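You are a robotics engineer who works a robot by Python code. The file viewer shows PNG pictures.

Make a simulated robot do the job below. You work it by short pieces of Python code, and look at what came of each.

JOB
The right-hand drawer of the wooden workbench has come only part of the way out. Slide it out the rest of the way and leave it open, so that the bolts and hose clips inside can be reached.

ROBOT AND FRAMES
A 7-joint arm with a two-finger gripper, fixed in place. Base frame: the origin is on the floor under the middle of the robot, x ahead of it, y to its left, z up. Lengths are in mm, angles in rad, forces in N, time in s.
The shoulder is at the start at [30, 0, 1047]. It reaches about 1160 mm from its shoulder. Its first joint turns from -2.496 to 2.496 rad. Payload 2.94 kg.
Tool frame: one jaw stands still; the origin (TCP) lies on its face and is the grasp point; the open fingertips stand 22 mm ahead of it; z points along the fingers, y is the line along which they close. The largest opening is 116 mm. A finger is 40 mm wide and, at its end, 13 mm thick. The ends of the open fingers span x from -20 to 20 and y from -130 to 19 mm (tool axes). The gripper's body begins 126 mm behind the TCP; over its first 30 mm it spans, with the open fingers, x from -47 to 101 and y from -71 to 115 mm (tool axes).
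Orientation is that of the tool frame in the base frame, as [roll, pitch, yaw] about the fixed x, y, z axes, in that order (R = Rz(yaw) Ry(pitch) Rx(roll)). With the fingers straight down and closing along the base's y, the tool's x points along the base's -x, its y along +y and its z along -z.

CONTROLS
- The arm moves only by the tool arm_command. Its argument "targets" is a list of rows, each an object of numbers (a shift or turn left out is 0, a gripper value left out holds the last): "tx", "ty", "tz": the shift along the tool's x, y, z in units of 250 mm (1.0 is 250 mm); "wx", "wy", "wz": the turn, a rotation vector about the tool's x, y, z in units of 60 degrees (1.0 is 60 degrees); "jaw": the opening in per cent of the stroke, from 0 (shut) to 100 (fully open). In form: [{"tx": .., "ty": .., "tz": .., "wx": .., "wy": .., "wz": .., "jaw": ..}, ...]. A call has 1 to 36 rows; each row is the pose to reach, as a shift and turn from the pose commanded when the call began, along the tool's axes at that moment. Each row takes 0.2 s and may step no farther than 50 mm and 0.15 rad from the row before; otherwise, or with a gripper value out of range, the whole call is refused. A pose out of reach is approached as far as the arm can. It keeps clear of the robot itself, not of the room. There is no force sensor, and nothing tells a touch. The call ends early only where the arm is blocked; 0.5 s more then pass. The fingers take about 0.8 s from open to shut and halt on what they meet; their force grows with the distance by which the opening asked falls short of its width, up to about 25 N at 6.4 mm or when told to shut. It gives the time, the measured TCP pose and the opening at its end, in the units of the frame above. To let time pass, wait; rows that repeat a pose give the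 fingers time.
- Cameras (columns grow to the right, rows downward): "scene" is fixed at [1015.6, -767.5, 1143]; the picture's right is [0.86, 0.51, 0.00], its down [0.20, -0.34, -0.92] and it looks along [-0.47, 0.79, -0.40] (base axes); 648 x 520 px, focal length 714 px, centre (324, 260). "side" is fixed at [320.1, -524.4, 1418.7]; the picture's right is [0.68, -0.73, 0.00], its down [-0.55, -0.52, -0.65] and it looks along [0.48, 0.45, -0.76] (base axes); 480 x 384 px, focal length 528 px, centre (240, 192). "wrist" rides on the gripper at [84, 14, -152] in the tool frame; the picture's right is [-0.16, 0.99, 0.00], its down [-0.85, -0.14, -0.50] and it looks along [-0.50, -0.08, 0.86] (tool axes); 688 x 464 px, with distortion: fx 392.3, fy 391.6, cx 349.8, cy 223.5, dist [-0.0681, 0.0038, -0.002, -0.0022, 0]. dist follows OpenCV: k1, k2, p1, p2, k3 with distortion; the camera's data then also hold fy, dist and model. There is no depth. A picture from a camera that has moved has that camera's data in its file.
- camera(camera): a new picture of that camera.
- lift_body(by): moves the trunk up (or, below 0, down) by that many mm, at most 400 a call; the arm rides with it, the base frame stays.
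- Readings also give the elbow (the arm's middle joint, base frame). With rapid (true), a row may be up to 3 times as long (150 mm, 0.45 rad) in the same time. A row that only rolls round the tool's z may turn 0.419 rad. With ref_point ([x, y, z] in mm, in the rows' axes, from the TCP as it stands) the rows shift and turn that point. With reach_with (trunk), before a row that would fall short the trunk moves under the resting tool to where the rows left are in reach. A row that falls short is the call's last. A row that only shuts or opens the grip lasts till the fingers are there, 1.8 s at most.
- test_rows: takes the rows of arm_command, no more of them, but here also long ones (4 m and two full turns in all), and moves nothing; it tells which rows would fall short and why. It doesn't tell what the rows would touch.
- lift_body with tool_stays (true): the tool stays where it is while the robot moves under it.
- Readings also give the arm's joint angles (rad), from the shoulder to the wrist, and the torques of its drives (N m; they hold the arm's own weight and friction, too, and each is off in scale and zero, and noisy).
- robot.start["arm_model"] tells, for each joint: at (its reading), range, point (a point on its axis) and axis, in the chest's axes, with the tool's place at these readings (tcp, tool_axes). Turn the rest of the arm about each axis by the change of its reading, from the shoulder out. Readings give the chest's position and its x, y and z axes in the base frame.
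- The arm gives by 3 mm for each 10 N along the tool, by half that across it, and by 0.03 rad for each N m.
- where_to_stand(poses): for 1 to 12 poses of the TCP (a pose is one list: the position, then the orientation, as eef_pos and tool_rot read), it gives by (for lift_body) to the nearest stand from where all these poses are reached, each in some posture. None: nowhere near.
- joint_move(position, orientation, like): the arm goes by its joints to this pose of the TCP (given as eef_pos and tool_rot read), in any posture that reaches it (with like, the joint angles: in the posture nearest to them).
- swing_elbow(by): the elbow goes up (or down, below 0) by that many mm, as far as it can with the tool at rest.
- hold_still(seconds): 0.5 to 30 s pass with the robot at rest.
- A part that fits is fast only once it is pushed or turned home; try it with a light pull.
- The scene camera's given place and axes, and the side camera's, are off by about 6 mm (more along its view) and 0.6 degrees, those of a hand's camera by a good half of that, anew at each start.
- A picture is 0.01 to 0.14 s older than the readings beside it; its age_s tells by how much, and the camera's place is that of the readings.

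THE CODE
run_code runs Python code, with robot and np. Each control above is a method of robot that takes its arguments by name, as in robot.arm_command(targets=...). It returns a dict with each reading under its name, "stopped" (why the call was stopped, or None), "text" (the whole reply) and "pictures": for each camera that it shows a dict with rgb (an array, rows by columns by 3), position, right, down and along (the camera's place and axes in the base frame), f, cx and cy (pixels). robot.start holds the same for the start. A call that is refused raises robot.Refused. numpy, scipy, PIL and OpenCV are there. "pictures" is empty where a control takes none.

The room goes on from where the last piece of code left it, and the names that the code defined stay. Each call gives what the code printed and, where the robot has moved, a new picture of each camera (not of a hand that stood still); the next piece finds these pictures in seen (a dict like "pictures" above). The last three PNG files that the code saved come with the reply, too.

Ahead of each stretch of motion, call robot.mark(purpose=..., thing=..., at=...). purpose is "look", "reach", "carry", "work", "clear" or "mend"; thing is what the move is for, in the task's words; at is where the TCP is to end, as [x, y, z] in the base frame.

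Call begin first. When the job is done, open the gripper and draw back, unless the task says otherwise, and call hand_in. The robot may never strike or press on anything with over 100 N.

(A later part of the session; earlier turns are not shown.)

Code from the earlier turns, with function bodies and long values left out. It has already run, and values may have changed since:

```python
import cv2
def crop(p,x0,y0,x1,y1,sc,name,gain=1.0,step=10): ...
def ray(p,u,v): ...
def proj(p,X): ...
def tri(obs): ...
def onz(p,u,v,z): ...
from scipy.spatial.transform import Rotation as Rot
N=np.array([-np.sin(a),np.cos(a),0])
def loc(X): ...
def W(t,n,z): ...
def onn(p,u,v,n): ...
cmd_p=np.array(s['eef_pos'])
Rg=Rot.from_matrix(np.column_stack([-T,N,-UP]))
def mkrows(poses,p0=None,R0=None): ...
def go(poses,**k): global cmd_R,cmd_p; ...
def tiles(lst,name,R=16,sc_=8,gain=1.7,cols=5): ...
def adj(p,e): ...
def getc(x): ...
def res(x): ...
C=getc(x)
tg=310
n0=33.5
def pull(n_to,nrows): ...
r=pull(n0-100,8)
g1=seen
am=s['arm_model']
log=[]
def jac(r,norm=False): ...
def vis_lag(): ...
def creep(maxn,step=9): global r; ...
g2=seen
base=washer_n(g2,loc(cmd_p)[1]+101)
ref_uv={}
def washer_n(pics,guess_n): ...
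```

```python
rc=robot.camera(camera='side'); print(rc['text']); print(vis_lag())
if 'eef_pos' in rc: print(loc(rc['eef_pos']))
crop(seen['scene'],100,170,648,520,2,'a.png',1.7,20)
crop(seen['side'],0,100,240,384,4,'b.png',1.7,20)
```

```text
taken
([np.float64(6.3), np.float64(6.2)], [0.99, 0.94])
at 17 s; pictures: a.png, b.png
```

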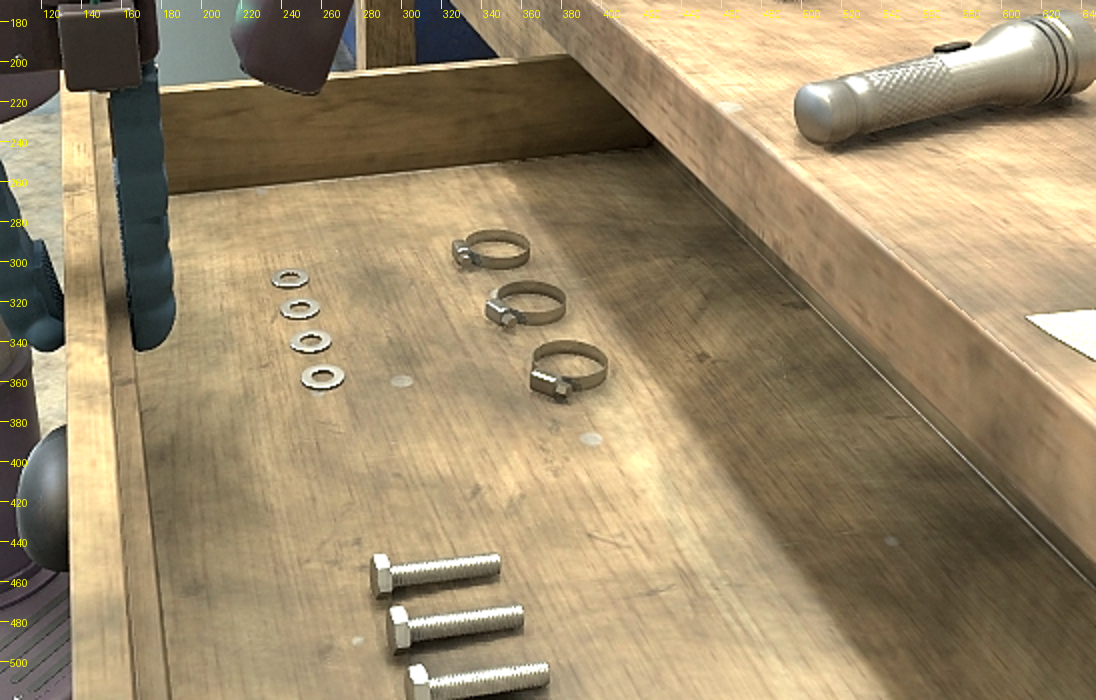

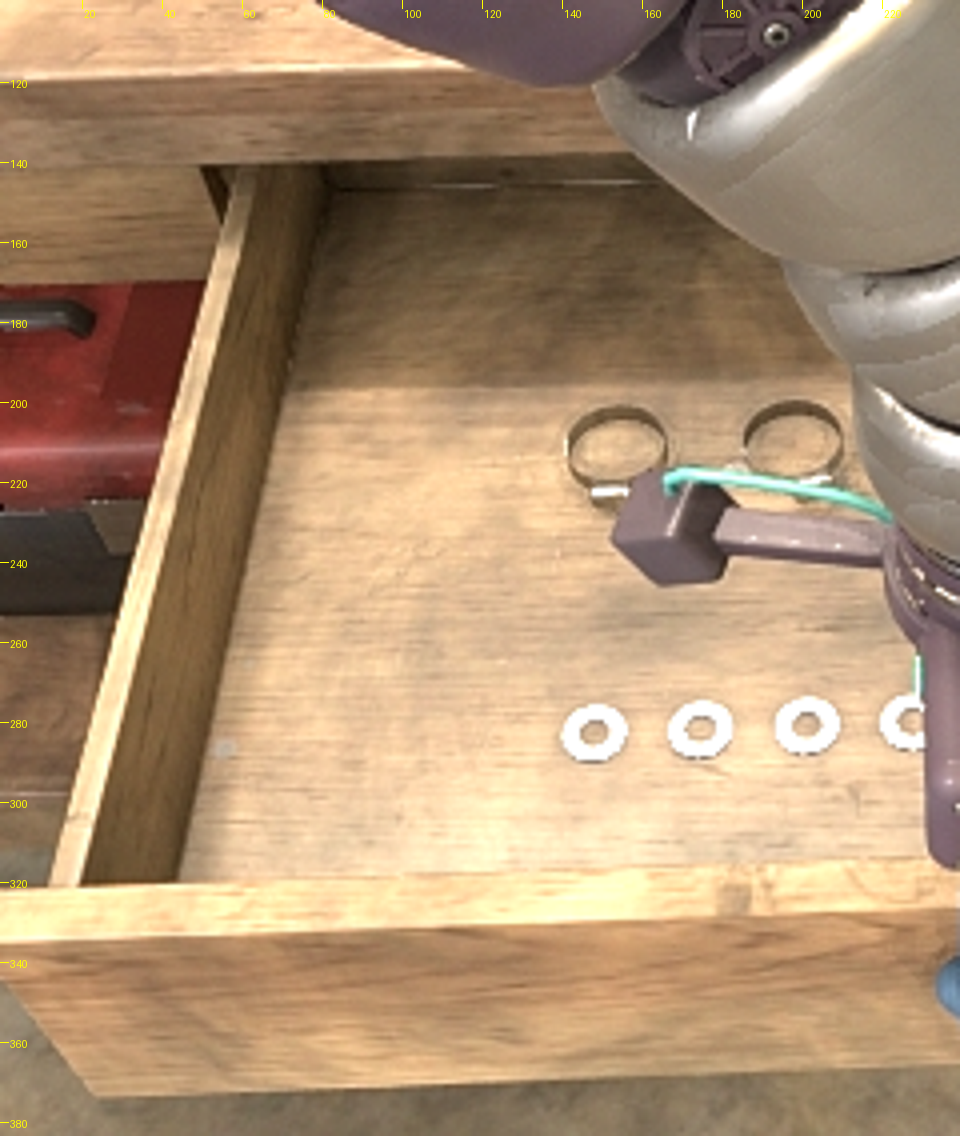

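```python
robot.mark(purpose='clear',thing='right-hand drawer',at=[float(v) for v in W(tg,-225,960)])
poses=[(W(tg,-204.5,800.5),Rg,42),(W(tg,-202,801),Rg,55),(W(tg,-196,806),Rg,65),(W(tg,-192,826),Rg,78),(W(tg,-192,858),Rg,90),(W(tg,-199,894),Rg,100),(W(tg,-211,928),Rg,100),(W(tg,-221,951),Rg,100),(W(tg,-225,960),Rg,100)]
r=go(poses)
pics={k:robot.camera(camera=k)['pictures'][k] for k in ('side','scene')}
print([(round(a_-101.2,1),round(b_,2)) for a_,b_ in washer_n(pics,-203+101.2)], 'at the stop it read', -209.5+6.3)
```

```text
stopped None t 19.0 loc [ 309.19 -226.37  962.4 ] cmd [ 310. -225.  960.] rot err [-5. -4. -1.] open 116.2 tq [-1.86, -20.67, -3.3, -4.71, 0.08, -0.49, -0.15]
[(np.float64(-203.4), 0.99), (np.float64(-203.2), 0.94)] at the stop it read -203.2
at 19 s; pictures: scene, wrist, side
```

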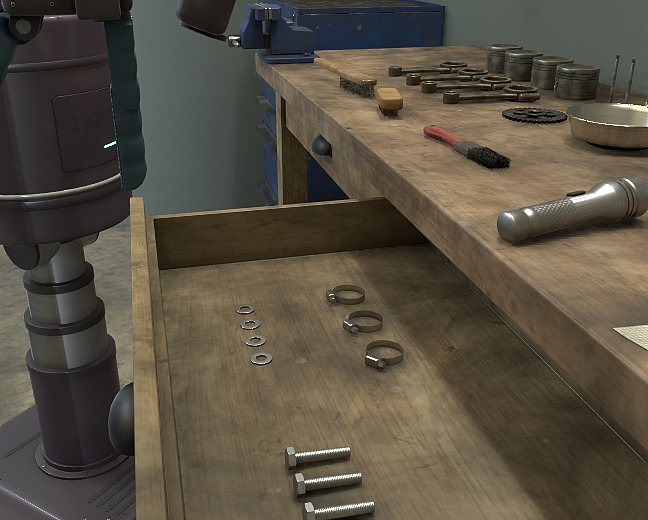

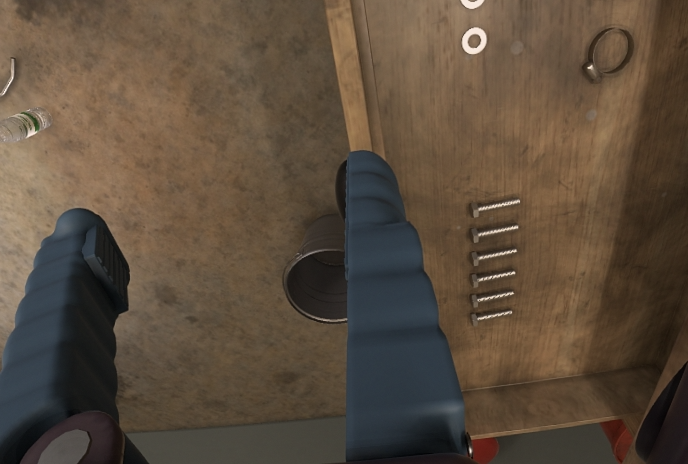

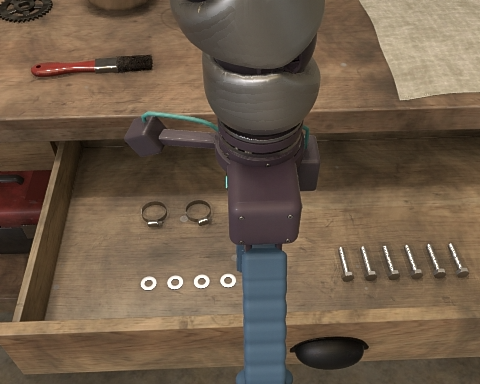

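Request:
hand_in()

```text
Handed in.
```

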